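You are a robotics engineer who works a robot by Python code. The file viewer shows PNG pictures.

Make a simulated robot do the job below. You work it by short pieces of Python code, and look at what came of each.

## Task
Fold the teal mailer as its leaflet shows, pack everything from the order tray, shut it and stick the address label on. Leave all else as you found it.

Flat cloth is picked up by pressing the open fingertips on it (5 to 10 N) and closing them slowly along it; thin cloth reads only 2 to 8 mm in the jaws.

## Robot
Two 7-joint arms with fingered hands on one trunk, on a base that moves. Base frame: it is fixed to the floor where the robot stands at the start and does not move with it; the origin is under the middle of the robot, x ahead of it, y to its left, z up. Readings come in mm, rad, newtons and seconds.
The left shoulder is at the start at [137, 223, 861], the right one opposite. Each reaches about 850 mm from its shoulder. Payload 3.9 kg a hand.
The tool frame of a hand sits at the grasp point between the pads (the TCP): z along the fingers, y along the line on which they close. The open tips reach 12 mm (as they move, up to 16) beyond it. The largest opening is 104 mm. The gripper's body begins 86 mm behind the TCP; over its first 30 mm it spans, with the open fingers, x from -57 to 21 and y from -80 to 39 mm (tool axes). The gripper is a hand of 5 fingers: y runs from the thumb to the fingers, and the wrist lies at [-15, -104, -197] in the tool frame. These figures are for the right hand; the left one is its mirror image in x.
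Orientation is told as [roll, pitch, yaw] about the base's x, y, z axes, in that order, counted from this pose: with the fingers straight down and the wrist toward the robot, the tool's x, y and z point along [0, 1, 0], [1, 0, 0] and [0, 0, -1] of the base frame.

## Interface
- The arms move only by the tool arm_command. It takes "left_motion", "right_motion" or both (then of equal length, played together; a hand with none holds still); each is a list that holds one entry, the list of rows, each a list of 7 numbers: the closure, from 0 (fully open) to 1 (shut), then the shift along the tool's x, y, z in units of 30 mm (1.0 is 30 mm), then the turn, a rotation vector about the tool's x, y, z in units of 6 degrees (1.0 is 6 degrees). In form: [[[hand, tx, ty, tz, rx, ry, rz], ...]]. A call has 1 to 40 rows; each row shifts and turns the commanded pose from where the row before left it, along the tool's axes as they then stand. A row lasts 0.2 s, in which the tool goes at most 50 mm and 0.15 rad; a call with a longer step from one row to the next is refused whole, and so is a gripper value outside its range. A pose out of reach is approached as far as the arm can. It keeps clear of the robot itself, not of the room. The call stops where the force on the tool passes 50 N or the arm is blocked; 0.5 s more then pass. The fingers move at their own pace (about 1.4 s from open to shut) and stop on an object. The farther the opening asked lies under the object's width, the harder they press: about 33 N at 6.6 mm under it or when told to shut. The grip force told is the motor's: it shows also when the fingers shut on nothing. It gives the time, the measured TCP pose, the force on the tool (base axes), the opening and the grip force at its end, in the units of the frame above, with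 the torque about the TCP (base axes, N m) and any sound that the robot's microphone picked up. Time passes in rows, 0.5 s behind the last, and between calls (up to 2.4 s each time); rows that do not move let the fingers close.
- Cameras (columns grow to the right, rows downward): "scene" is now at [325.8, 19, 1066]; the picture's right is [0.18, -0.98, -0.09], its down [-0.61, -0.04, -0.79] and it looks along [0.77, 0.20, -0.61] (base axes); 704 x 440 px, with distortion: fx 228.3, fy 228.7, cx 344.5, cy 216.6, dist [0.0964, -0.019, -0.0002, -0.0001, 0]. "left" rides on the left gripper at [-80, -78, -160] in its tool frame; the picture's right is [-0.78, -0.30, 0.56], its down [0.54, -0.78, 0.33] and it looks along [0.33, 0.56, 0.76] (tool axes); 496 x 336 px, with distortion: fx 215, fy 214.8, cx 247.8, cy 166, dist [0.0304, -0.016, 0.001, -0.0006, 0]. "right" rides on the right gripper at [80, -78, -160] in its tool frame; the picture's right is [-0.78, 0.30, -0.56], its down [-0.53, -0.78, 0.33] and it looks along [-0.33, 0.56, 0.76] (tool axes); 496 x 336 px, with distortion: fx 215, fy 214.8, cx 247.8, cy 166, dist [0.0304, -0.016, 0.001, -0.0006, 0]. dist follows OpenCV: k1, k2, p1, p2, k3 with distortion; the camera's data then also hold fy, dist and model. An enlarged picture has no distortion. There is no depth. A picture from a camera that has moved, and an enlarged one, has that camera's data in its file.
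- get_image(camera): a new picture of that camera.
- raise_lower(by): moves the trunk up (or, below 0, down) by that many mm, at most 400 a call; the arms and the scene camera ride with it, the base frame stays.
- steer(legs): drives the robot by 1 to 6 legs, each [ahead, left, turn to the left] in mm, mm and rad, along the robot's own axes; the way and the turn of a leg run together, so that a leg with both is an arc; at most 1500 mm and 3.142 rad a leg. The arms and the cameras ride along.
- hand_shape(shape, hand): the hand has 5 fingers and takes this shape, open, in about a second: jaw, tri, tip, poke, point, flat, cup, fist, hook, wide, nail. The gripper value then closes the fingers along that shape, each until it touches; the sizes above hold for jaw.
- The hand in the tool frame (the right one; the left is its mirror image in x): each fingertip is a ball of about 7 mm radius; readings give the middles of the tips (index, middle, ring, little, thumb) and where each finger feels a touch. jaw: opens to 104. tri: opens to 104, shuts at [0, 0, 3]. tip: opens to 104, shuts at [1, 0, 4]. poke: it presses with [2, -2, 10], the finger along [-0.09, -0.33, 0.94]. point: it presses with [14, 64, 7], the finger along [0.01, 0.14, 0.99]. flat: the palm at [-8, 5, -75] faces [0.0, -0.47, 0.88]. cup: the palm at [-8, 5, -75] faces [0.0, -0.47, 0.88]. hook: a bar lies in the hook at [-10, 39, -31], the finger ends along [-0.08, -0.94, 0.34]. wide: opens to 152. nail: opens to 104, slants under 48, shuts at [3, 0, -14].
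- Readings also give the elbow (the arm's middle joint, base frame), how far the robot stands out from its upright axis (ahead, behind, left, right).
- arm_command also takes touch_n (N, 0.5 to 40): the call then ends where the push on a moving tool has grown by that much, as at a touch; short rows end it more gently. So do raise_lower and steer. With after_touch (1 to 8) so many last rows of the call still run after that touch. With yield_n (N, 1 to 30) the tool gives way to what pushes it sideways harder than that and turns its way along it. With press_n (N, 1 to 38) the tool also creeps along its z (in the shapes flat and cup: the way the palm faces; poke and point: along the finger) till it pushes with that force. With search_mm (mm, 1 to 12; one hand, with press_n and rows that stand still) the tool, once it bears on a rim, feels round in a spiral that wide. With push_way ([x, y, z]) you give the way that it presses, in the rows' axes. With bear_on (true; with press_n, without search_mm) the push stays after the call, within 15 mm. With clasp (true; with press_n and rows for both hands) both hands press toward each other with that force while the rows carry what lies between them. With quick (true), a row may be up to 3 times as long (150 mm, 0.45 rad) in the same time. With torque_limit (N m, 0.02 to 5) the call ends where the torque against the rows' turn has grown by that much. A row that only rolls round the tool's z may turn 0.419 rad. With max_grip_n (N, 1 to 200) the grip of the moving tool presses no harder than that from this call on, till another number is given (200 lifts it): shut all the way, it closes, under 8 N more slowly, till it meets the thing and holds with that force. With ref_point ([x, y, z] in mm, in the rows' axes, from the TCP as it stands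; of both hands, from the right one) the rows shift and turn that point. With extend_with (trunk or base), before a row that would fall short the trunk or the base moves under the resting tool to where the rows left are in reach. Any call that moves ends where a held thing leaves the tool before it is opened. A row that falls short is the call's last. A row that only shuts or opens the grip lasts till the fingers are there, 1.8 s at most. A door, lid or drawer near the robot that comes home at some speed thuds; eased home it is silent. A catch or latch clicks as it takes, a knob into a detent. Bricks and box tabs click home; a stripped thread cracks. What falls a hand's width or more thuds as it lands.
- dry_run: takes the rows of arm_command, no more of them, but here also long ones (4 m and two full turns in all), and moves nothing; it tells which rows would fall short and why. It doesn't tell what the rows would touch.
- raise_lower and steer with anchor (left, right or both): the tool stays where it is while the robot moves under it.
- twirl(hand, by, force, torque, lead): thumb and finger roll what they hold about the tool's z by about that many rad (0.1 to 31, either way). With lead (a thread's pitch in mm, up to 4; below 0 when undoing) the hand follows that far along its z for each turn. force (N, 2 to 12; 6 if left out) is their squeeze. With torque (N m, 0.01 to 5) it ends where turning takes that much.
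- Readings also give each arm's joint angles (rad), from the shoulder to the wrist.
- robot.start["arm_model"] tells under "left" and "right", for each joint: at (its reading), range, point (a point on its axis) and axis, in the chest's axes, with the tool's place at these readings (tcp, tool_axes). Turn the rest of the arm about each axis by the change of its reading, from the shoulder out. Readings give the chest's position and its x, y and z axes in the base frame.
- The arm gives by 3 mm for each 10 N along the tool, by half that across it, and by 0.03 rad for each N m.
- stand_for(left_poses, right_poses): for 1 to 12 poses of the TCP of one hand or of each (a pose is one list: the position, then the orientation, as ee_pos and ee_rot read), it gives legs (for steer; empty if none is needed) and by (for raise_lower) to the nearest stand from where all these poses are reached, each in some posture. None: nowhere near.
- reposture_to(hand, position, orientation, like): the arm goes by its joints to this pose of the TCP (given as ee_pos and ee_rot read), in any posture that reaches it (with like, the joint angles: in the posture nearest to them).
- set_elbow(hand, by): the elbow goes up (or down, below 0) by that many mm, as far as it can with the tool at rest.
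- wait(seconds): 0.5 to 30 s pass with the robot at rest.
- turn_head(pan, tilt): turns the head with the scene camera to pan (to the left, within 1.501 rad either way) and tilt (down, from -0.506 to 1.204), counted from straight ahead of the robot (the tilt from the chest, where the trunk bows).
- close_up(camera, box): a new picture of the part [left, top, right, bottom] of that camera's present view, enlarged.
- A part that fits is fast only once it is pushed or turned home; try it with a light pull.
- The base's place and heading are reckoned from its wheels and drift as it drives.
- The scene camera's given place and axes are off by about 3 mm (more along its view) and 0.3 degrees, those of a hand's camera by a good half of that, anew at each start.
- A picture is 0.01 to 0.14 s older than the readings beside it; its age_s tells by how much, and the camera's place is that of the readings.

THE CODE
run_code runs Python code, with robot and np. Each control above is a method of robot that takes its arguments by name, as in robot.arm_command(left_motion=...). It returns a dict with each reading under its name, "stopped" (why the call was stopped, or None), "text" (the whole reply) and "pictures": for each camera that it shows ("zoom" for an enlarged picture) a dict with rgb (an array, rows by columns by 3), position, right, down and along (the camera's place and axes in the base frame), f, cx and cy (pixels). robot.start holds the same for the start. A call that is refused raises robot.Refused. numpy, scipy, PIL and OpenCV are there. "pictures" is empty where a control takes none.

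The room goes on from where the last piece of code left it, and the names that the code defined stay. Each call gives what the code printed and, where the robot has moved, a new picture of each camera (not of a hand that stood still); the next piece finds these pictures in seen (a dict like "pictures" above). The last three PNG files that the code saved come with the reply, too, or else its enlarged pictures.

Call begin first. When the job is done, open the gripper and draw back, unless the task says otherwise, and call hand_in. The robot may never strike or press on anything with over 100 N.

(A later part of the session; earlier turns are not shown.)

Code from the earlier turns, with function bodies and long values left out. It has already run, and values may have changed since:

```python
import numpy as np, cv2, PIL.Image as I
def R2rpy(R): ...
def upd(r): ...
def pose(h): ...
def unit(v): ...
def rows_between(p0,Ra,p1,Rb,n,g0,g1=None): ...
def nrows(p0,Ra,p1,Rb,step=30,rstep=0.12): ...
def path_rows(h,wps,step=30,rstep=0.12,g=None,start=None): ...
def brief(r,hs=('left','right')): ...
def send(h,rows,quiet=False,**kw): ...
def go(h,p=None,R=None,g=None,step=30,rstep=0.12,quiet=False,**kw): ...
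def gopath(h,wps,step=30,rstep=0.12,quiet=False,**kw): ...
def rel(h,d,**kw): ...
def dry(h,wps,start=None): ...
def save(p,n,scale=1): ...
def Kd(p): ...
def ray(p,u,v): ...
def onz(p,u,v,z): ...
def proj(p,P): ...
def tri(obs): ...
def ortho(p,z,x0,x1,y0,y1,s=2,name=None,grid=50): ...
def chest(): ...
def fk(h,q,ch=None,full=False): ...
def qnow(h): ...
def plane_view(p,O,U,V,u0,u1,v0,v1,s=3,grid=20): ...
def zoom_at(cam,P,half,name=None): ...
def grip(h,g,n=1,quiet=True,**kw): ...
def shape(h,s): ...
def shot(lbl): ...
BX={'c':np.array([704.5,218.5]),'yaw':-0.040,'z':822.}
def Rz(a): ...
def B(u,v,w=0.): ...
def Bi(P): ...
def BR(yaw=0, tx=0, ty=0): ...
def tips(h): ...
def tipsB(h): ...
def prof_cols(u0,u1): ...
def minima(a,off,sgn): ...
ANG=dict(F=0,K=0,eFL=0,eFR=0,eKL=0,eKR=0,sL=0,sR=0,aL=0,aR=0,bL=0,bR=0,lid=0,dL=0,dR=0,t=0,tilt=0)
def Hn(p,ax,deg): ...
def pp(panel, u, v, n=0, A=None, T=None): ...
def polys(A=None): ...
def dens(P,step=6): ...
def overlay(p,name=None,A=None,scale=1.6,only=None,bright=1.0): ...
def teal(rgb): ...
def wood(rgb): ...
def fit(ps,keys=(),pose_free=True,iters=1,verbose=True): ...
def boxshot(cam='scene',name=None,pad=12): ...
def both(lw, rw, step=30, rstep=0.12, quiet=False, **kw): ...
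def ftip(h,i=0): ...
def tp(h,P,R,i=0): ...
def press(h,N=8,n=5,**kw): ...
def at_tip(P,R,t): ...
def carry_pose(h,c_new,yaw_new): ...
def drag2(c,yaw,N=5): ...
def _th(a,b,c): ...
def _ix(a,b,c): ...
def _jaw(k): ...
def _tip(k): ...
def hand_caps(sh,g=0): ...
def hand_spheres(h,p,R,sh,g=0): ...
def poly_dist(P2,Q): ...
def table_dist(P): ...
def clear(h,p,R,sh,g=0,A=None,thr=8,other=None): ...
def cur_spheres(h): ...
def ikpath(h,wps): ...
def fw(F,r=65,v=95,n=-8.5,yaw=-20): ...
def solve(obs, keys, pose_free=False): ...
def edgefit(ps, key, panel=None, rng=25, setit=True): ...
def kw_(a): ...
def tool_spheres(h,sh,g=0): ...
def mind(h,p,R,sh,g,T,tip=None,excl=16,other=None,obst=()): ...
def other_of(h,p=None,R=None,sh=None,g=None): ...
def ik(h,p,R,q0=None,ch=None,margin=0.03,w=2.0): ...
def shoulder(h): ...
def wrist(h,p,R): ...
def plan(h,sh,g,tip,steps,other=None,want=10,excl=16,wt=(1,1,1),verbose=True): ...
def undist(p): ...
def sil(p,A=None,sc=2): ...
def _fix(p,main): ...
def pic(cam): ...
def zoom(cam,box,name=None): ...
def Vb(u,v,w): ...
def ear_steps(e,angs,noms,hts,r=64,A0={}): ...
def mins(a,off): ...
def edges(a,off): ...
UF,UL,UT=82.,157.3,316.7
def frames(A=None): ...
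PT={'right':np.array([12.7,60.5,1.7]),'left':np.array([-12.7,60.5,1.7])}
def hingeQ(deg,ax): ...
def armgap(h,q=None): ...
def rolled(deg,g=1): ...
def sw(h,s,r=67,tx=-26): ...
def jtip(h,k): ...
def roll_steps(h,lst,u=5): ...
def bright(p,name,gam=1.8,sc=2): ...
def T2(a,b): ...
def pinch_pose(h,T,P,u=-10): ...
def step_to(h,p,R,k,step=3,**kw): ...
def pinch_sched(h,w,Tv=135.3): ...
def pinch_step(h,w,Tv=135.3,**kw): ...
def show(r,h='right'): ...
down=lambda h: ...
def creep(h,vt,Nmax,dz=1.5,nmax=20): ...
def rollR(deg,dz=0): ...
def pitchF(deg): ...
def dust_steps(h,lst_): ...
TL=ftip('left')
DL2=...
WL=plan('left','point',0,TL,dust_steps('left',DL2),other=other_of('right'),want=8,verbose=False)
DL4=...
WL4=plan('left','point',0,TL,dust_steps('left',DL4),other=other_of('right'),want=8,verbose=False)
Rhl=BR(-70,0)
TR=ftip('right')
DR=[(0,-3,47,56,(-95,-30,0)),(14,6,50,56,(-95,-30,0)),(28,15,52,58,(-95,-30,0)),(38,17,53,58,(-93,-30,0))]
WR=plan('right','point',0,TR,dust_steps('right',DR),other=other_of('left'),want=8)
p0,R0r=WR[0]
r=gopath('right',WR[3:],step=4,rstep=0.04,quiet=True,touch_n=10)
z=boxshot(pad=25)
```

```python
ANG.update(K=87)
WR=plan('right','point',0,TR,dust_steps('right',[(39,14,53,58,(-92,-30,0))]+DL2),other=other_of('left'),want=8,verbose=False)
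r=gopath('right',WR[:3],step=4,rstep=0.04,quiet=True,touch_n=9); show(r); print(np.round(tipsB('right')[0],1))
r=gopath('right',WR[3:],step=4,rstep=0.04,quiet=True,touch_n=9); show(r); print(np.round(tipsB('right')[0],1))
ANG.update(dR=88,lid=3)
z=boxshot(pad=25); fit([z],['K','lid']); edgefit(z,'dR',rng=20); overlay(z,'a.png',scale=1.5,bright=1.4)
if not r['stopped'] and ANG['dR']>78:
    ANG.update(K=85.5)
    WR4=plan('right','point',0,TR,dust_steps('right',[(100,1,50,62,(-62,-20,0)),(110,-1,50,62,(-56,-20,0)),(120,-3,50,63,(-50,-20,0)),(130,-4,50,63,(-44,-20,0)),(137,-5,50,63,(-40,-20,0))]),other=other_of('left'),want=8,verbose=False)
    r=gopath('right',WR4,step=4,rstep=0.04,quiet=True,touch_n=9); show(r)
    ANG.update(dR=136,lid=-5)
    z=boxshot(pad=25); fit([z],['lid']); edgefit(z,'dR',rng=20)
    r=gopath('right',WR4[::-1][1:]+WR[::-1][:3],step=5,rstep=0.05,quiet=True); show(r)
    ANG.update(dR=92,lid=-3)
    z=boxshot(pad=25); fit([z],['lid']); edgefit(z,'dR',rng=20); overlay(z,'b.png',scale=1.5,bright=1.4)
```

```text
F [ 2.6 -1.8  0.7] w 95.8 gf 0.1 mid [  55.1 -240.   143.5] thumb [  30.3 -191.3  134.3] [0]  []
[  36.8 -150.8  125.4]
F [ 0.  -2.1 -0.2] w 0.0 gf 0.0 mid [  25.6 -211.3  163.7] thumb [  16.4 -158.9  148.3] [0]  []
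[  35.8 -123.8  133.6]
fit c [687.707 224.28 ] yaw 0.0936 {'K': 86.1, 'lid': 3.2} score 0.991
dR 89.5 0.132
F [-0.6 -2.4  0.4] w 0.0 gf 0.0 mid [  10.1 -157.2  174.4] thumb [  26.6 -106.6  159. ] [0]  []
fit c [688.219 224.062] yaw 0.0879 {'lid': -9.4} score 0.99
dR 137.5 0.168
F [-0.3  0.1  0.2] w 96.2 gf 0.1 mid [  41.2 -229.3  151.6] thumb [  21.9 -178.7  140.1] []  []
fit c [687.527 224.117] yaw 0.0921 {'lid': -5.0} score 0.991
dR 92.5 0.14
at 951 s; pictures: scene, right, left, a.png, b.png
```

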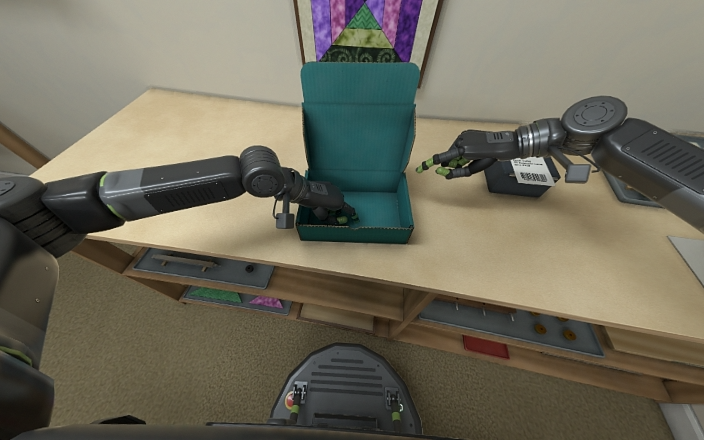

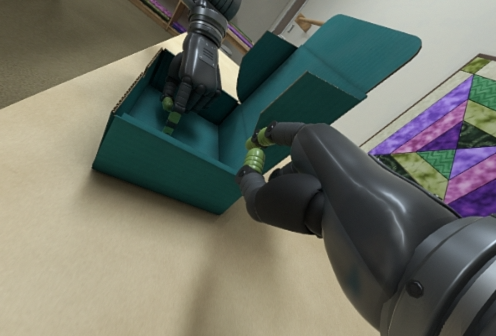

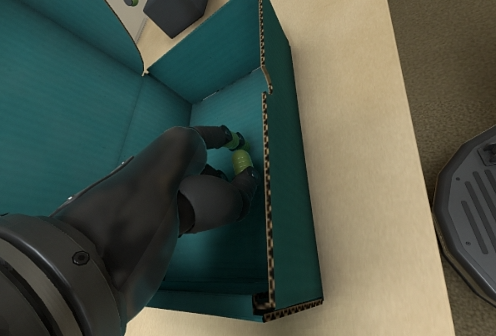

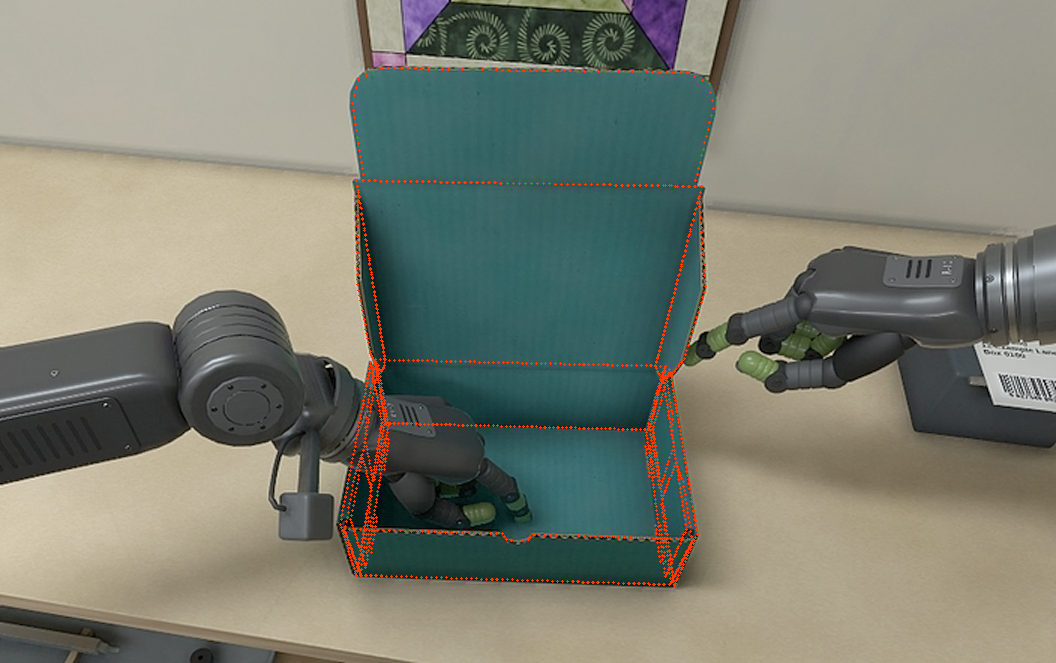

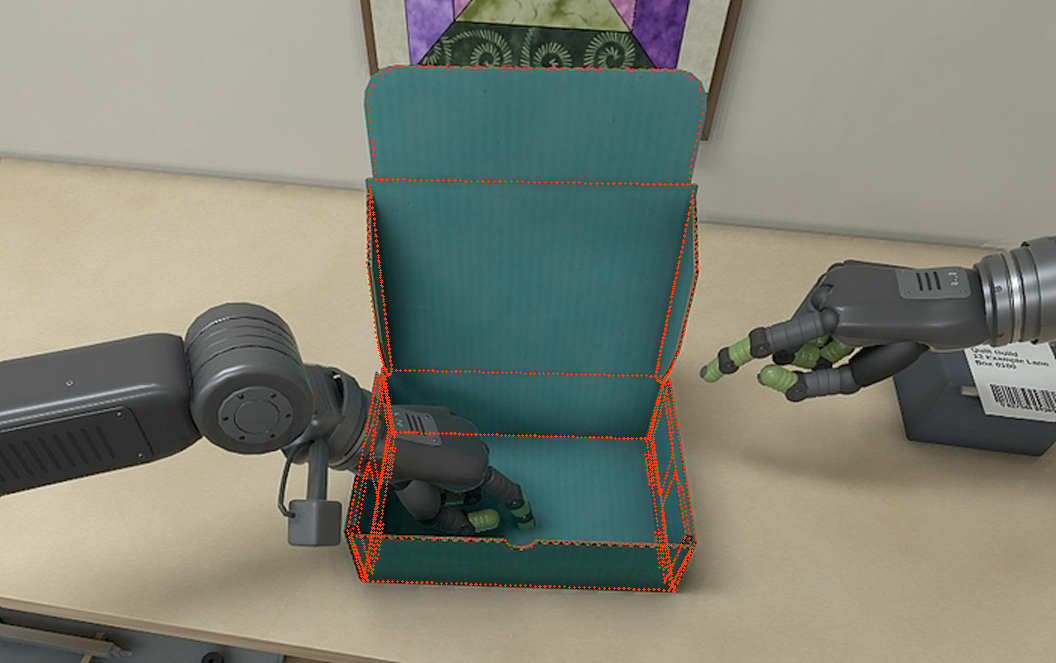

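```python
ANG.update(dL=93,dR=92.5,K=85,lid=-4)
def tuck_pose(t,lid,lag,v=-60,r=20,K=None):
    A={'t':t,'lid':lid,'K':K or ANG['K']}
    P=pp('t',UT+r,v,0,A=A); lean=A['K']+lid+t-90
    return P,BR(0,-(lean+lag)),A
SCH=[(0,-4,0),(0,-2,8),(5,2,16),(15,6,18),(30,9,20),(45,4,19),(55,0,18),(65,-2,18)]
cp,cR=chest()
for back,up in ((0,0),(70,0),(70,80),(0,120),(110,0)):
    ch=(cp+np.array([-back,-back*0.075,up]),cR); q=qnow('right'); out=[]
    P,R,A=tuck_pose(*SCH[0])
    for P,R in [(P+[0,0,80],R)]+[tuck_pose(*s_)[:2] for s_ in SCH]:
        q,e,er=ik('right',P,R,q,ch); out.append((round(float(e),1),np.round(q,1).tolist()))
    print(back,up,out[0],out[1],out[5],out[-1], 'left',ik('left',*pose('left'),ch=ch)[:2])
for s_ in SCH:
    P,R,A=tuck_pose(*s_); print(s_,np.round(Bi(P)),np.round(Bi(wrist('right',P,R))),clear('right',P,R,'jaw',1,A=A,thr=10,other=cur_spheres('left')))
```

```text
0 0 (0.0, [2.2, 0.2, -1.8, 1.0, 1.7, -1.5, 0.8]) (0.0, [2.2, 0.3, -1.8, 1.3, 1.7, -1.3, 0.9]) (0.0, [2.1, 0.5, -2.0, 2.2, 0.2, -1.6, 2.0]) (0.0, [2.0, 0.4, -2.2, 2.1, -0.3, -1.8, 2.1]) left (array([ 1.374,  0.757, -1.507,  1.906,  1.395, -0.819, -0.099]), np.float64(0.0006309054923552404))
70 0 (0.1, [2.1, -0.1, -1.8, 0.4, 1.8, -1.5, 0.4]) (0.0, [2.1, 0.1, -1.9, 0.8, 1.8, -1.3, 0.6]) (0.0, [2.1, 0.5, -2.0, 2.0, 0.1, -1.4, 2.0]) (0.0, [1.9, 0.4, -2.2, 1.8, -0.4, -1.6, 2.2]) left (array([ 1.376,  0.638, -1.449,  1.61 ,  1.561, -0.862, -0.345]), np.float64(0.012401798877961395))
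70 80 (0.0, [2.1, 0.1, -1.8, 0.8, 1.7, -1.3, 0.6]) (0.0, [2.0, 0.2, -1.9, 0.9, 1.6, -1.2, 0.8]) (0.0, [1.8, 0.4, -2.1, 1.9, -0.1, -1.5, 2.0]) (0.0, [1.7, 0.3, -2.2, 1.7, -0.5, -1.6, 2.2]) left (array([ 1.246,  0.596, -1.491,  1.502,  1.524, -0.741, -0.447]), np.float64(0.017780529630334607))
0 120 (0.0, [2.0, 0.3, -1.7, 1.3, 1.5, -1.4, 1.0]) (0.0, [1.9, 0.4, -1.7, 1.4, 1.3, -1.3, 1.1]) (0.0, [1.7, 0.5, -2.0, 2.1, -0.2, -1.7, 1.9]) (0.0, [1.5, 0.4, -2.2, 1.9, -0.7, -1.8, 2.1]) left (array([ 1.175,  0.688, -1.598,  1.721,  1.279, -0.617, -0.21 ]), np.float64(0.00643563785911089))
110 0 (19.6, [2.1, -0.2, -1.8, 0.1, 1.7, -1.4, 0.3]) (2.5, [2.0, -0.2, -1.8, 0.1, 1.7, -1.4, 0.3]) (0.0, [1.9, 0.5, -1.9, 1.8, 0.1, -1.3, 1.9]) (0.0, [1.8, 0.4, -2.0, 1.7, -0.4, -1.4, 2.1]) left (array([ 1.37 ,  0.553, -1.4  ,  1.415,  1.631, -0.91 , -0.487]), np.float64(0.02101304659534578))
(0, -4, 0) [117. -60. 251.] [ 45. -75. 462.] [('index', 'lid', 9.3), ('index', 't', -1.2), ('thumb', 't', -0.7), ('rest', 'lid', 8.8), ('rest', 't', -1.7)]
(0, -2, 8) [110. -60. 252.] [  3. -75. 447.] [('index', 't', -0.7), ('thumb', 'lid', 8.9), ('thumb', 't', -1.2), ('rest', 'lid', 9.9), ('rest', 't', -1.2)]
(5, 2, 16) [ 96. -60. 253.] [-64. -75. 408.] [('index', 't', -1.4), ('thumb', 'lid', 7.7), ('thumb', 't', -1.8), ('rest', 't', -2.4)]
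(15, 6, 18) [ 80. -60. 253.] [-116.  -75.  358.] [('index', 't', -2.7), ('thumb', 'lid', 7.4), ('thumb', 't', -2.0), ('rest', 't', -2.9)]
(30, 9, 20) [ 66. -60. 250.] [-154.  -75.  281.] [('index', 't', -4.3), ('thumb', 'lid', 7.1), ('thumb', 't', -2.2), ('rest', 't', -4.0)]
(45, 4, 19) [ 77. -60. 248.] [-145.  -75.  245.] [('index', 't', -3.5), ('thumb', 'lid', 7.3), ('thumb', 't', -2.1), ('rest', 't', -3.2)]
(55, 0, 18) [ 87. -60. 246.] [-134.  -75.  223.] [('index', 't', -2.7), ('thumb', 'lid', 7.4), ('thumb', 't', -2.0), ('rest', 't', -2.9)]
(65, -2, 18) [ 91. -60. 243.] [-125.  -75.  190.] [('index', 't', -2.7), ('thumb', 'lid', 7.4), ('thumb', 't', -2.0), ('rest', 't', -2.9)]
at 951 s; pictures: none, as the robot has not moved
```

```python
p,R=pose('right')
r=go('right',B(10,-250,230),BR(60,-10),step=25,quiet=True)
shape('right','jaw'); grip('right',0.6,1)
P,R,A=tuck_pose(*SCH[0])
Ptop=P-R[:,2]*85
print(dry('right',[(B(60,-220,345),BR(25,0)),(Ptop,R),(P,R)]+[tuck_pose(*s_)[:2] for s_ in SCH[1:]]))
r=gopath('right',[(B(60,-220,345),BR(25,0)),(Ptop,R)],step=25,quiet=True); show(r); print(np.round(tipsB('right'),1))
z=boxshot(pad=25); fit([z],['lid','t']); overlay(z,'a.png',scale=1.3,bright=1.4)
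overlay(undist(pic('right')),'b.png',scale=1.8,bright=1.4)
```

```text
every row is in reach
right fingertips at the last pose, as now bent (base frame): [[795.0, 179.0, 1092.0], [796.0, 162.0, 1092.0], [794.0, 146.0, 1093.0], [784.0, 130.0, 1098.0], [780.0, 171.0, 1038.0]]
F [-0.8 -1.2  0.3] w 43.2 gf 0.0 mid [158.3 -73.  328.8] thumb [102.9 -61.5 338.9] []  []
[[ 158.6  -55.2  329.2]
 [ 158.3  -73.   328.8]
 [ 160.   -88.   332.3]
 [ 163.  -102.7  343.6]
 [ 102.9  -61.5  338.9]]
fit c [687.962 223.873] yaw 0.0875 {'lid': -4.6, 't': 1.6} score 0.989
at 960 s; pictures: scene, right, a.png, b.png
```

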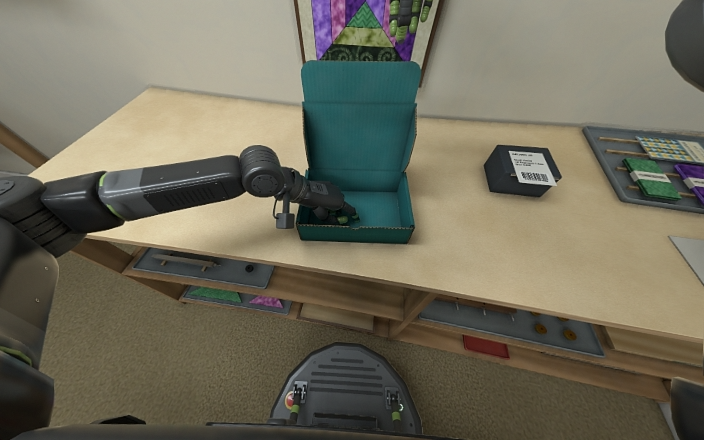

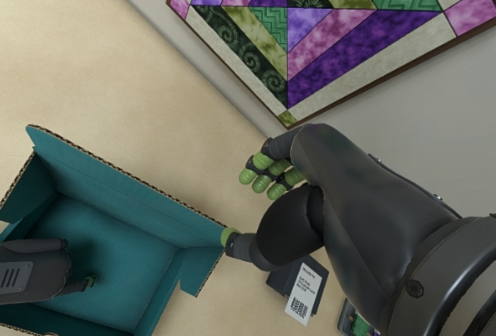

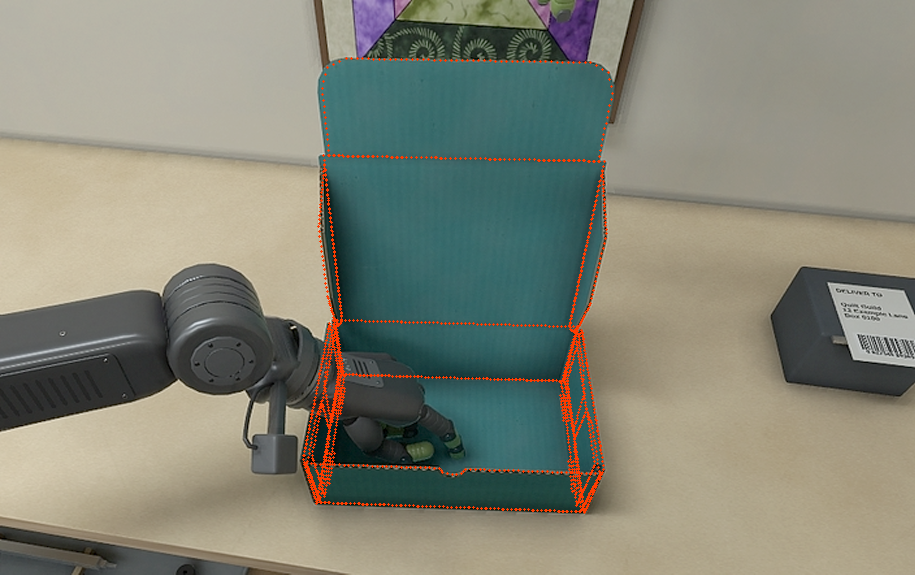

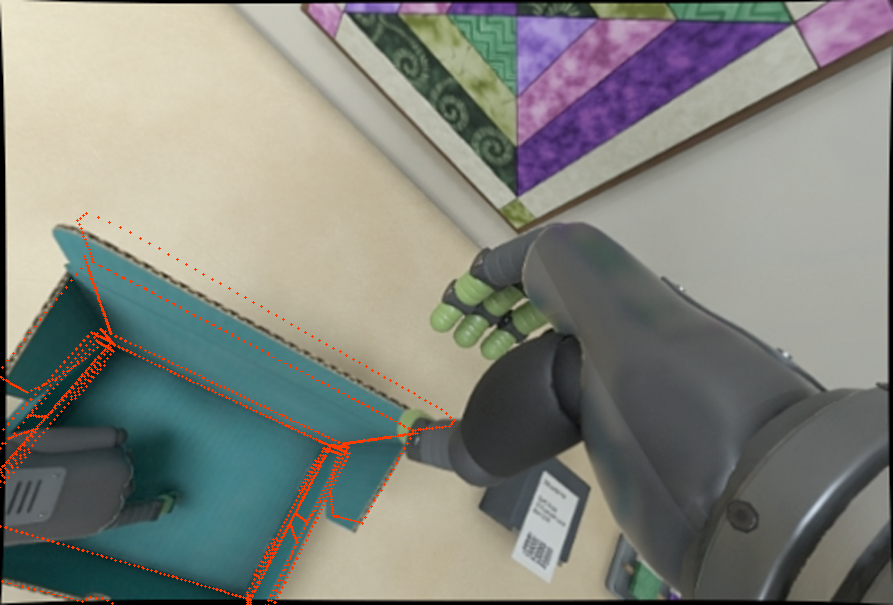

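```python
zr=zoom('right',[0,100,300,336]); zl=undist(pic('left'))
fit([z,zr],['K','lid','t'],pose_free=False)
overlay(z,'a.png',scale=1.3,bright=1.4); overlay(zr,'b.png',scale=1.8,bright=1.4)
print(Bi(pp('t',386,0,0)),Bi(pp('t',UT,0,0)), Bi(zr['position']))
```

```text
fit c [687.962 223.873] yaw 0.0875 {'K': 82.1, 'lid': 3.5, 't': -3.1} score 0.983
[113.698  -0.    301.218] [104.642   0.    232.512] [ 81.397  19.99  506.8  ]
at 960 s; pictures: a.png, b.png
```

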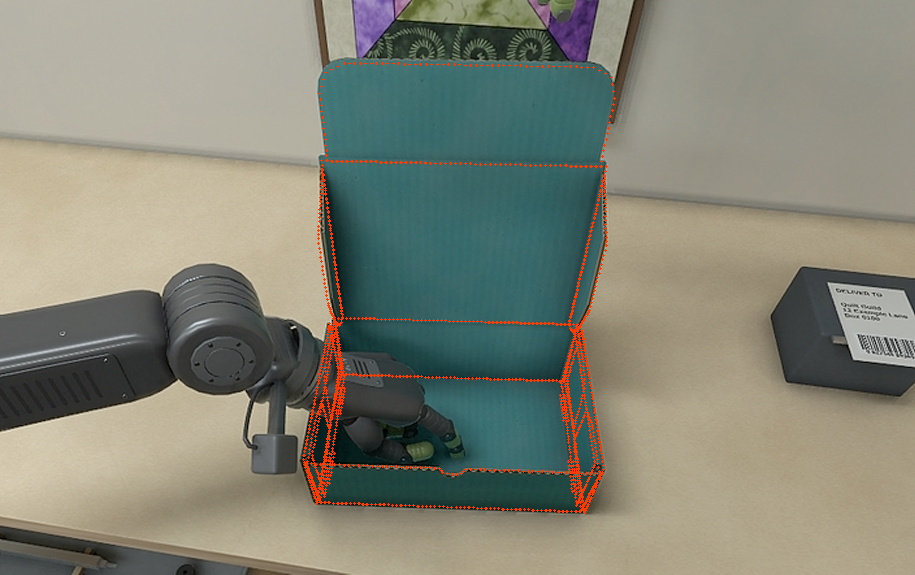

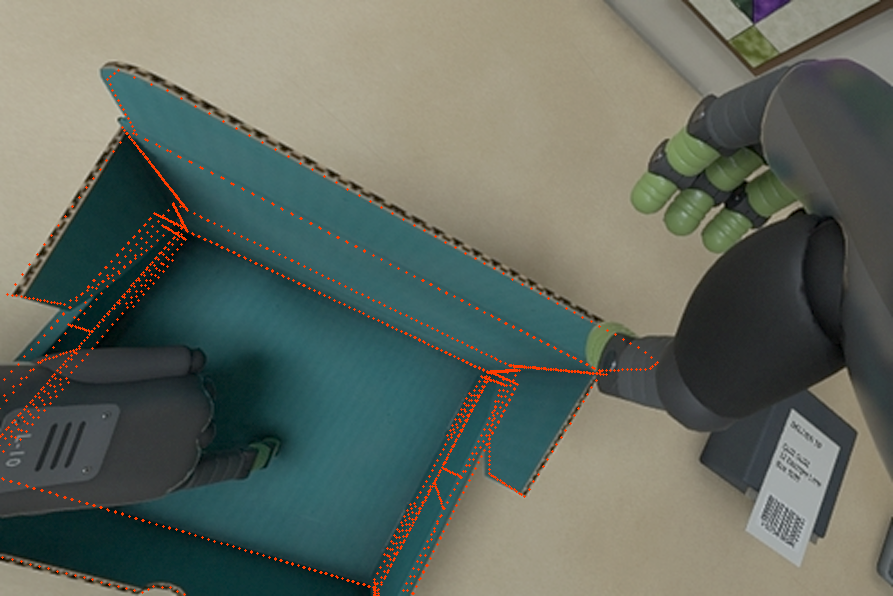

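```python
ANG.update(K=85,lid=-1.3,t=0)
SCH=[(0,-1.3,0),(0,0,8),(5,3,16),(15,6,18),(30,8,20),(45,4,19),(55,1,18),(65,-1,18)]
P,R,A=tuck_pose(*SCH[0])
r=gopath('right',[(P-R[:,2]*80,R),(P,R)],step=10,touch_n=4,quiet=True); show(r)
r=grip('right',0.8,2); r=grip('right',1,4,max_grip_n=26); show(r)
def tshow(r):
    show(r); print('   T',np.round(Rz(-BX['yaw'])@r['right_ft_torque'],2),'left F',np.round(Rz(-BX['yaw'])@r['left_contact_force'],1),[None if x is None else np.round(x).tolist() for x in r.get('right_touch',[])])
for s_ in SCH[1:4]:
    P,R,A=tuck_pose(*s_); r=go('right',P,R,step=3,rstep=0.04,quiet=True); tshow(r)
ANG.update(A)
zr=zoom('right',[60,60,400,336]); z=boxshot(pad=25)
overlay(z,'a.png',scale=1.3,bright=1.4); overlay(zr,'b.png',scale=1.8,bright=1.4)
```

```text
F [-0.2  1.3 -0.4] w 43.2 gf 0.1 mid [134.8 -71.4 244.5] thumb [ 79.  -60.  251.6] []  []
F [ 0.9 -0.7 -0.1] w 0.0 gf 26.0 mid [112.8 -70.  245.8] thumb [101.1 -59.4 249.4] [0, 1, 2, 3, 4]  []
F [-1.1  1.6 -2.1] w 0.0 gf 26.0 mid [108.  -71.2 248.3] thumb [ 96.  -59.9 248.9] [0, 1, 2, 3, 4]  []
   T [-0.02  0.12  0.31] left F [ 0.3  0.4 18.9] [[4.0, -0.0, 2.0], [-12.0, 0.0, 5.0], [-27.0, -0.0, 1.0], [-43.0, 2.0, -12.0], [-1.0, -4.0, 2.0]]
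F [-1.7  0.1 -3.3] w 0.0 gf 26.6 mid [100.3 -70.9 251.6] thumb [ 87.7 -61.4 249.1] [0, 1, 2, 3, 4]  []
   T [-0.02  0.22  0.52] left F [-0.6 -0.  20.4] [[2.0, -0.0, 2.0], [-11.0, 0.0, 3.0], [-28.0, 0.0, 0.0], [-44.0, 2.0, -13.0], [-1.0, -4.0, 4.0]]
F [-1.4 -0.6  0.3] w 0.0 gf 25.7 mid [ 86.9 -71.4 252. ] thumb [ 75.2 -62.4 245.5] [0, 1, 2, 3, 4]  []
   T [-0.14  0.28  0.54] left F [ 0.5  0.1 21.1] [[3.0, 0.0, 2.0], [-11.0, 0.0, 2.0], [-29.0, 0.0, -1.0], [-45.0, 3.0, -12.0], [-1.0, -4.0, 4.0]]
at 974 s; pictures: scene, right, a.png, b.png
```

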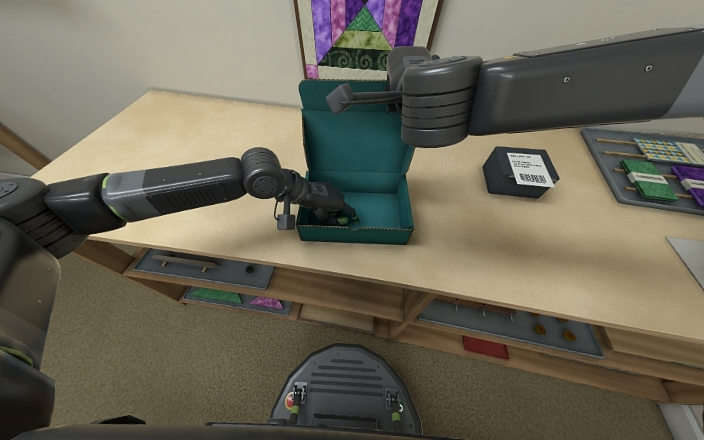

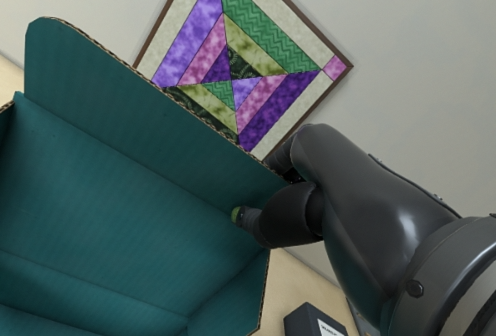

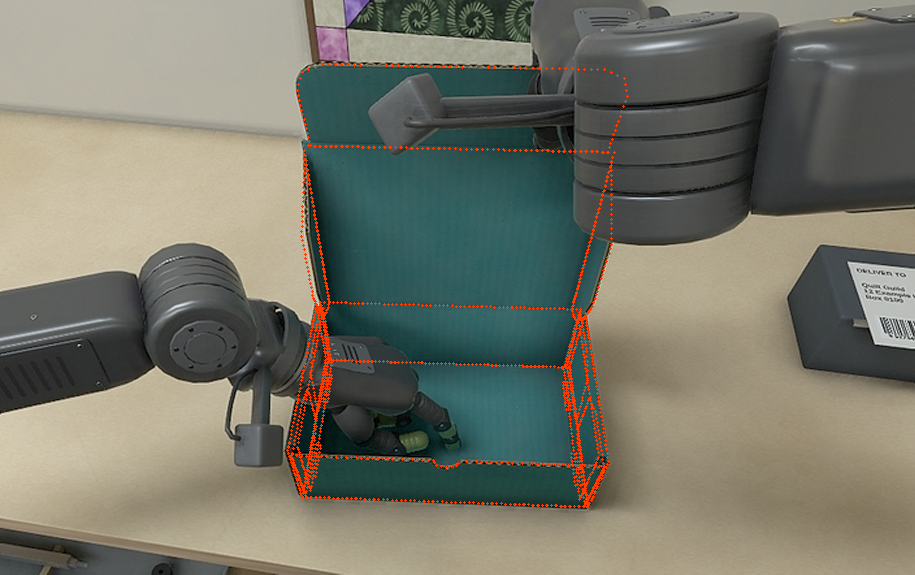

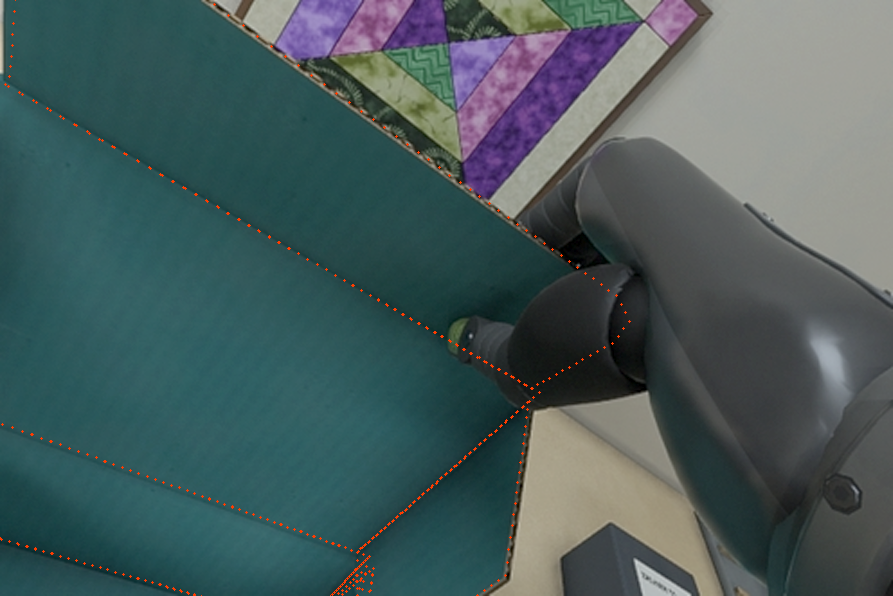

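```python
for s_ in [(23,7,19),(30,8,20),(38,6,20),(45,4,19),(55,1,18),(65,-1,18)]:
    P,R,A=tuck_pose(*s_); r=go('right',P,R,step=3,rstep=0.04,quiet=True); tshow(r)
    if r['stopped'] or np.linalg.norm(r['right_contact_force'])>14: break
ANG.update(A); print(r['right_joint angles'])
zr=undist(pic('right')); z=boxshot(pad=25)
overlay(z,'a.png',scale=1.3,bright=1.4); overlay(zr,'b.png',scale=1.8,bright=1.4)
```

```text
F [-0.7 -1.6 -0.4] w 0.0 gf 26.1 mid [ 79.3 -69.6 251.2] thumb [ 68.9 -60.6 242.8] [0, 1, 2, 3, 4]  []
   T [-0.24  0.34  0.58] left F [ 0.6  0.2 20.9] [[2.0, -0.0, 2.0], [-12.0, -0.0, 3.0], [-28.0, -0.0, -1.0], [-44.0, 4.0, -11.0], [-2.0, -4.0, 4.0]]
F [-0.4  0.5 -1. ] w 0.0 gf 25.7 mid [ 79.4 -72.7 252.3] thumb [ 70.5 -62.3 242.3] [0, 1, 2, 3, 4]  []
   T [-0.19  0.34  0.46] left F [ 0.3 -1.1 19.5] [[2.0, 0.0, 2.0], [-10.0, 0.0, 2.0], [-27.0, -0.0, -1.0], [-44.0, 4.0, -12.0], [-1.0, -5.0, 3.0]]
F [-1.2 -1.9 -0.9] w 0.0 gf 25.7 mid [ 76.6 -73.6 252.3] thumb [ 69.  -63.6 240.5] [0, 1, 2, 3, 4]  []
   T [-0.32  0.4   0.5 ] left F [-0.5 -0.5 20.3] [[2.0, 0.0, 1.0], [-11.0, 0.0, 2.0], [-28.0, -0.0, -1.0], [-44.0, 4.0, -12.0], [-3.0, -5.0, 4.0]]
F [-2.7 -3.9 -1.1] w 0.0 gf 26.1 mid [ 82.4 -72.5 252.6] thumb [ 75.4 -62.6 240.3] [0, 1, 2, 3, 4]  []
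   T [-0.35  0.3   0.44] left F [ 1.4 -0.2 20. ] [[2.0, 0.0, 2.0], [-10.0, 0.0, 3.0], [-28.0, 1.0, -2.0], [-44.0, 4.0, -13.0], [-2.0, -5.0, 4.0]]
F [-1.9 -4.9  0.2] w 0.0 gf 25.7 mid [ 88.9 -72.4 250.5] thumb [ 83.3 -62.4 237.5] [0, 1, 2, 3, 4]  []
   T [-0.43  0.35  0.42] left F [ 1.3 -0.8 19.1] [[1.0, -0.0, 1.0], [-11.0, -1.0, 3.0], [-30.0, 1.0, -1.0], [-45.0, 5.0, -12.0], [-2.0, -4.0, 5.0]]
F [-2.8 -3.6  0.3] w 0.0 gf 25.1 mid [ 93.1 -69.7 248.1] thumb [ 89.1 -62.  234.4] [0, 1, 2, 3, 4]  []
   T [-0.5   0.3   0.34] left F [ 0.9  0.  19.8] [[2.0, 0.0, 1.0], [-11.0, 0.0, 3.0], [-29.0, 1.0, -1.0], [-45.0, 4.0, -12.0], [-2.0, -5.0, 4.0]]
[1.826, 0.435, -2.108, 2.073, -0.463, -1.801, 1.993]
at 981 s; pictures: scene, right, a.png, b.png
```

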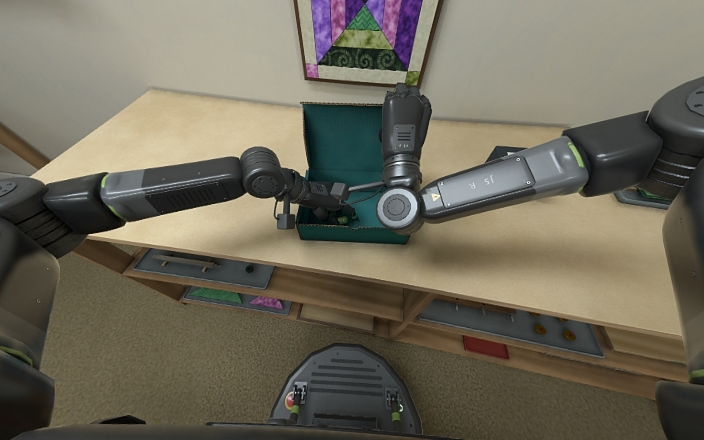

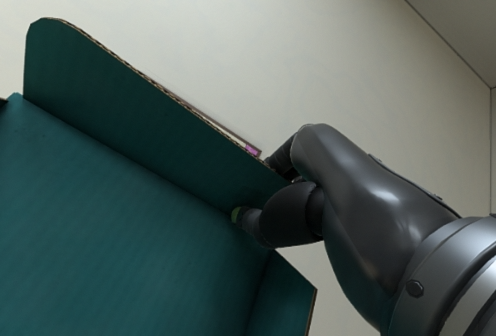

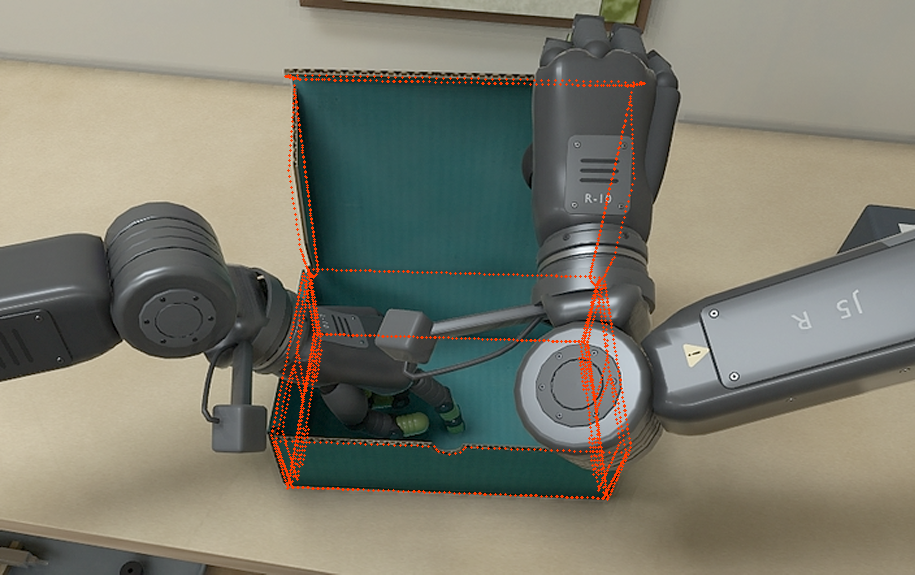

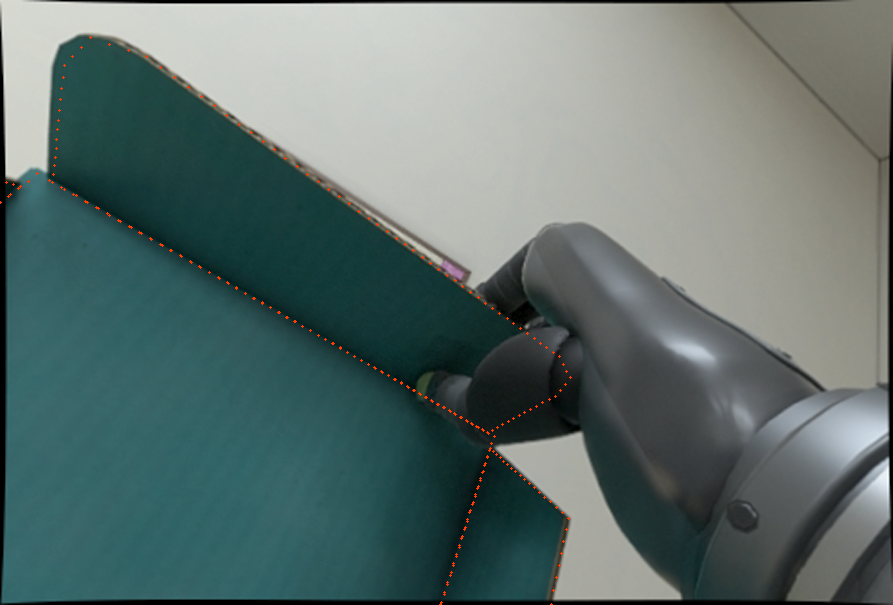

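```python
for s_ in [(72,-2,18),(78,-3,18)]:
    P,R,A=tuck_pose(*s_); c_=[x for x in clear('right',P,R,'jaw',1,A=A,thr=12,other=cur_spheres('left')) if x[1] not in('t','lid')]; q,e,er=ik('right',P,R); print(s_,c_,np.round(q,2),round(e,1))
    if any(x[2]<10 for x in c_) or e>1: break
    r=go('right',P,R,step=3,rstep=0.04,quiet=True); tshow(r)
r=gopath('right',[tuck_pose(*s_)[:2] for s_ in [(65,-1,16),(55,-1,12),(45,-1,8),(38,-1,2)]],step=3,rstep=0.05,quiet=True); tshow(r)
r=grip('right',0.6,4,max_grip_n=200); show(r)
p,R=pose('right'); r=go('right',p-R[:,2]*75,R,step=10,quiet=True); show(r)
ANG.update(t=35,lid=-1)
zr=undist(pic('right')); z=boxshot(pad=25); fit([z,zr],['lid','t'])
overlay(z,'a.png',scale=1.3,bright=1.4); overlay(zr,'b.png',scale=1.8,bright=1.4)
```

```text
(72, -2, 18) [] [ 1.79  0.41 -2.16  2.   -0.58 -1.84  2.04] 0.0
F [-1.8 -3.1  0.3] w 0.0 gf 26.2 mid [ 94.2 -69.9 246.2] thumb [ 92.  -60.3 232.8] [0, 1, 2, 3, 4]  []
   T [-0.54  0.3   0.26] left F [ 1.9  0.1 18.9] [[2.0, 1.0, 2.0], [-12.0, 0.0, 3.0], [-29.0, 1.0, -1.0], [-45.0, 3.0, -12.0], [-2.0, -4.0, 4.0]]
(78, -3, 18) [] [ 1.7   0.43 -2.11  1.95 -0.73 -1.83  2.  ] 0.0
F [-1.   2.5  3. ] w 0.0 gf 25.4 mid [ 94.9 -71.6 241.7] thumb [ 93.1 -61.5 228.8] [0, 1, 2, 3, 4]  []
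   T [-0.55  0.18  0.09] left F [ 1.8  0.  18.4] [[2.0, 0.0, 2.0], [-12.0, 0.0, 3.0], [-28.0, 1.0, -2.0], [-44.0, 3.0, -12.0], [-2.0, -4.0, 5.0]]
F [-0.9  0.4 -0.1] w 0.0 gf 26.0 mid [103.4 -73.5 246.2] thumb [ 92.7 -62.6 240.7] [0, 1, 2, 3, 4]  []
   T [-0.15  0.01  0.24] left F [ 1.1  0.8 18.6] [[5.0, -0.0, 4.0], [-13.0, 0.0, 4.0], [-28.0, 0.0, 0.0], [-44.0, -2.0, -12.0], [0.0, -3.0, 2.0]]
F [ 0.6 -0.9  1. ] w 43.1 gf 0.1 mid [121.2 -71.4 259.1] thumb [ 74.4 -59.5 227.9] []  []
F [0.2 0.4 0.8] w 43.1 gf 0.1 mid [ 79.9 -72.7 320.5] thumb [ 33.2 -60.8 289.3] []  []
fit c [690.641 224.574] yaw 0.0778 {'lid': 2.8, 't': 40.9} score 0.97
at 993 s; pictures: scene, right, left, a.png, b.png
```

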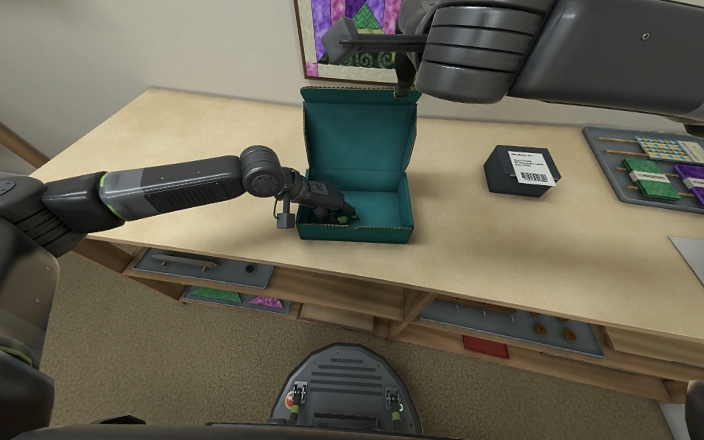

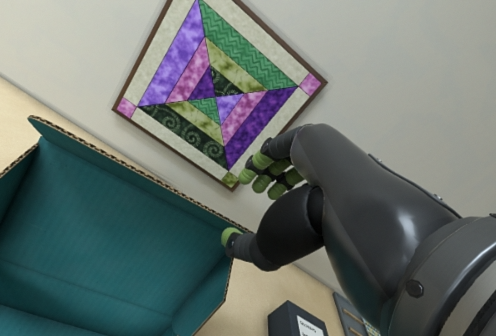

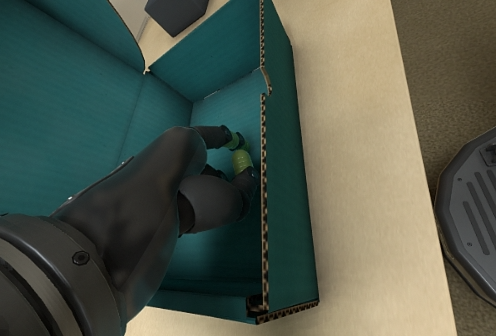

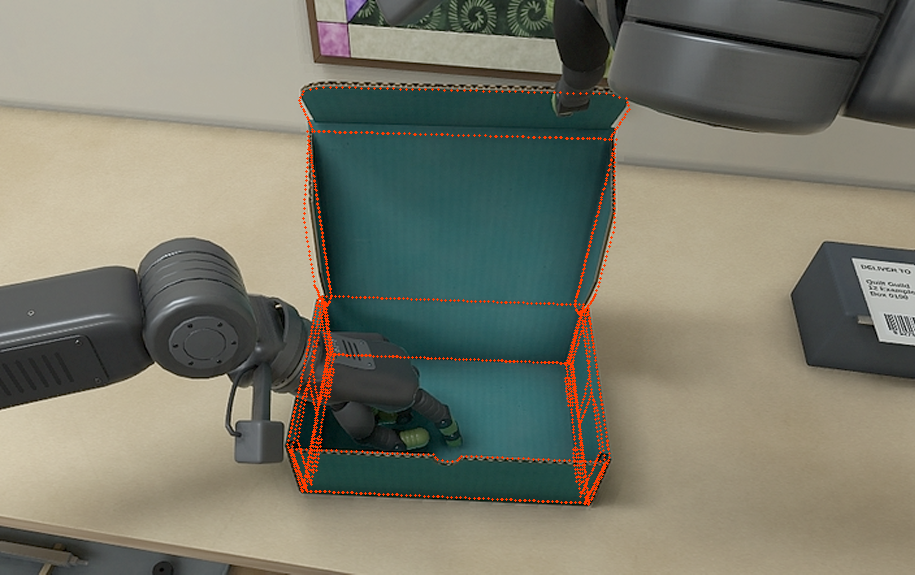

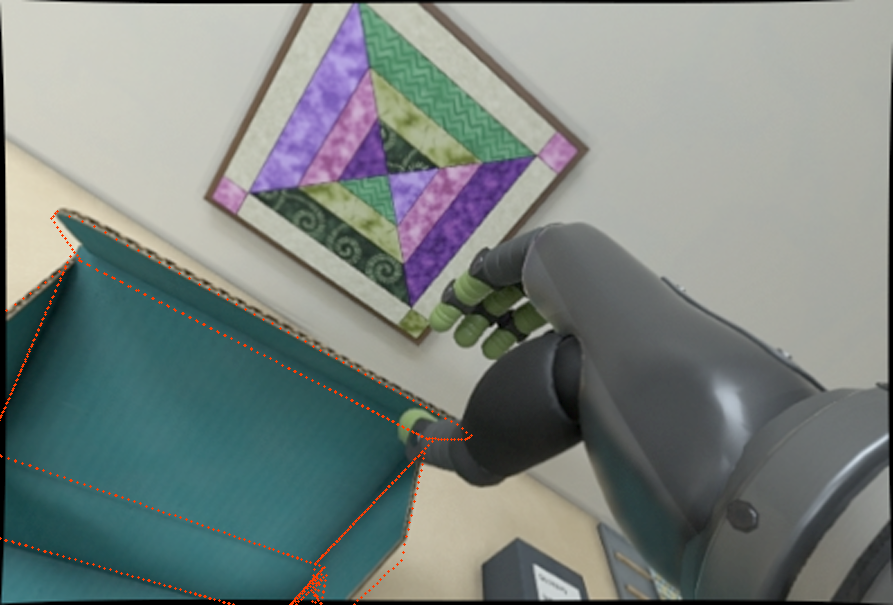

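```python
BX['c']=np.array([688.3,224.]); BX['yaw']=0.085
ANG.update(K=84,lid=-1,t=44)
fit([z,zr],['K','lid','t'],pose_free=False); print(Bi(pp('t',386,0,0)),Bi(pp('t',UT,0,0)))
ANG['K']=85
r=rel('right',[0,0,35],step=15,quiet=True)
grip('right',0,4)
MR=ftip('right',1)
def tpush(t,lid,tx,r=55,v=-30,n=-8.3):
    A={'t':t,'lid':lid}; R=BR(0,tx); return at_tip(pp('t',UT+r,v,n,A=A),R,MR),R,A
TP=[tpush(40,-1,-15,n=-22),tpush(43,-1,-15),tpush(52,1,-15),tpush(62,3,-15),tpush(72,4,-15),tpush(82,4,-15),tpush(90,3,-15),tpush(96,2,-15)]
for P,R,A in TP: print(np.round(Bi(P+R@MR)),clear('right',P,R,'jaw',0,A=A,thr=8,other=cur_spheres('left')))
print([(np.round(q,1).tolist(),e) for q,e,er in ikpath('right',TP)][::3])
P,R,A=TP[0]
r=gopath('right',[(P+[0,0,35],R),(P,R)],step=15,touch_n=3,quiet=True); show(r)
r=gopath('right',[x[:2] for x in TP[1:4]],step=3,quiet=True); show(r)
ANG.update(TP[3][2]); zr=undist(pic('right')); z=boxshot(pad=25); fit([z,zr],['lid','t'],pose_free=False)
overlay(z,'a.png',scale=1.3,bright=1.4); overlay(zr,'b.png',scale=1.8,bright=1.4)
```

```text
fit c [688.3 224. ] yaw 0.085 {'K': 81.0, 'lid': 3.7, 't': 48.1} score 0.976
[ 61.336  -0.    282.915] [108.451   0.    232.095]
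[ 93. -30. 290.] []
[ 79. -30. 281.] [('index', 't', -1.0), ('rest', 't', -0.9)]
[ 64. -30. 276.] [('index', 't', -0.6), ('rest', 't', -0.8)]
[ 51. -30. 268.] [('index', 't', -0.3), ('rest', 't', -0.8)]
[ 42. -30. 259.] [('index', 't', 0.1), ('rest', 't', -0.7)]
[ 38. -30. 250.] [('index', 't', 0.5), ('rest', 't', -0.6)]
[ 39. -30. 244.] [('index', 't', 0.7), ('rest', 't', -0.5)]
[ 42. -30. 239.] [('index', 't', 0.8), ('rest', 't', -0.4)]
[([1.9, 0.4, -1.4, 1.9, 1.0, -1.7, 1.4], np.float64(0.0)), ([1.9, 0.4, -1.4, 2.1, 1.0, -1.8, 1.5], np.float64(0.0)), ([1.8, 0.4, -1.4, 2.1, 0.9, -1.8, 1.6], np.float64(0.0))]
F [ 0.9 -0.6 -0.9] w 103.5 gf 0.1 mid [ 90.9 -30.1 290.2] thumb [-23.8 -17.9 261. ] []  []
F [0.5 1.  1.2] w 101.1 gf 0.1 mid [ 51.  -29.  269.3] thumb [-64.  -18.1 241.1] [0, 1]  []
fit c [688.3 224. ] yaw 0.085 {'lid': -1.1, 't': 74.5} score 0.969
at 1004 s; pictures: scene, right, a.png, b.png
```

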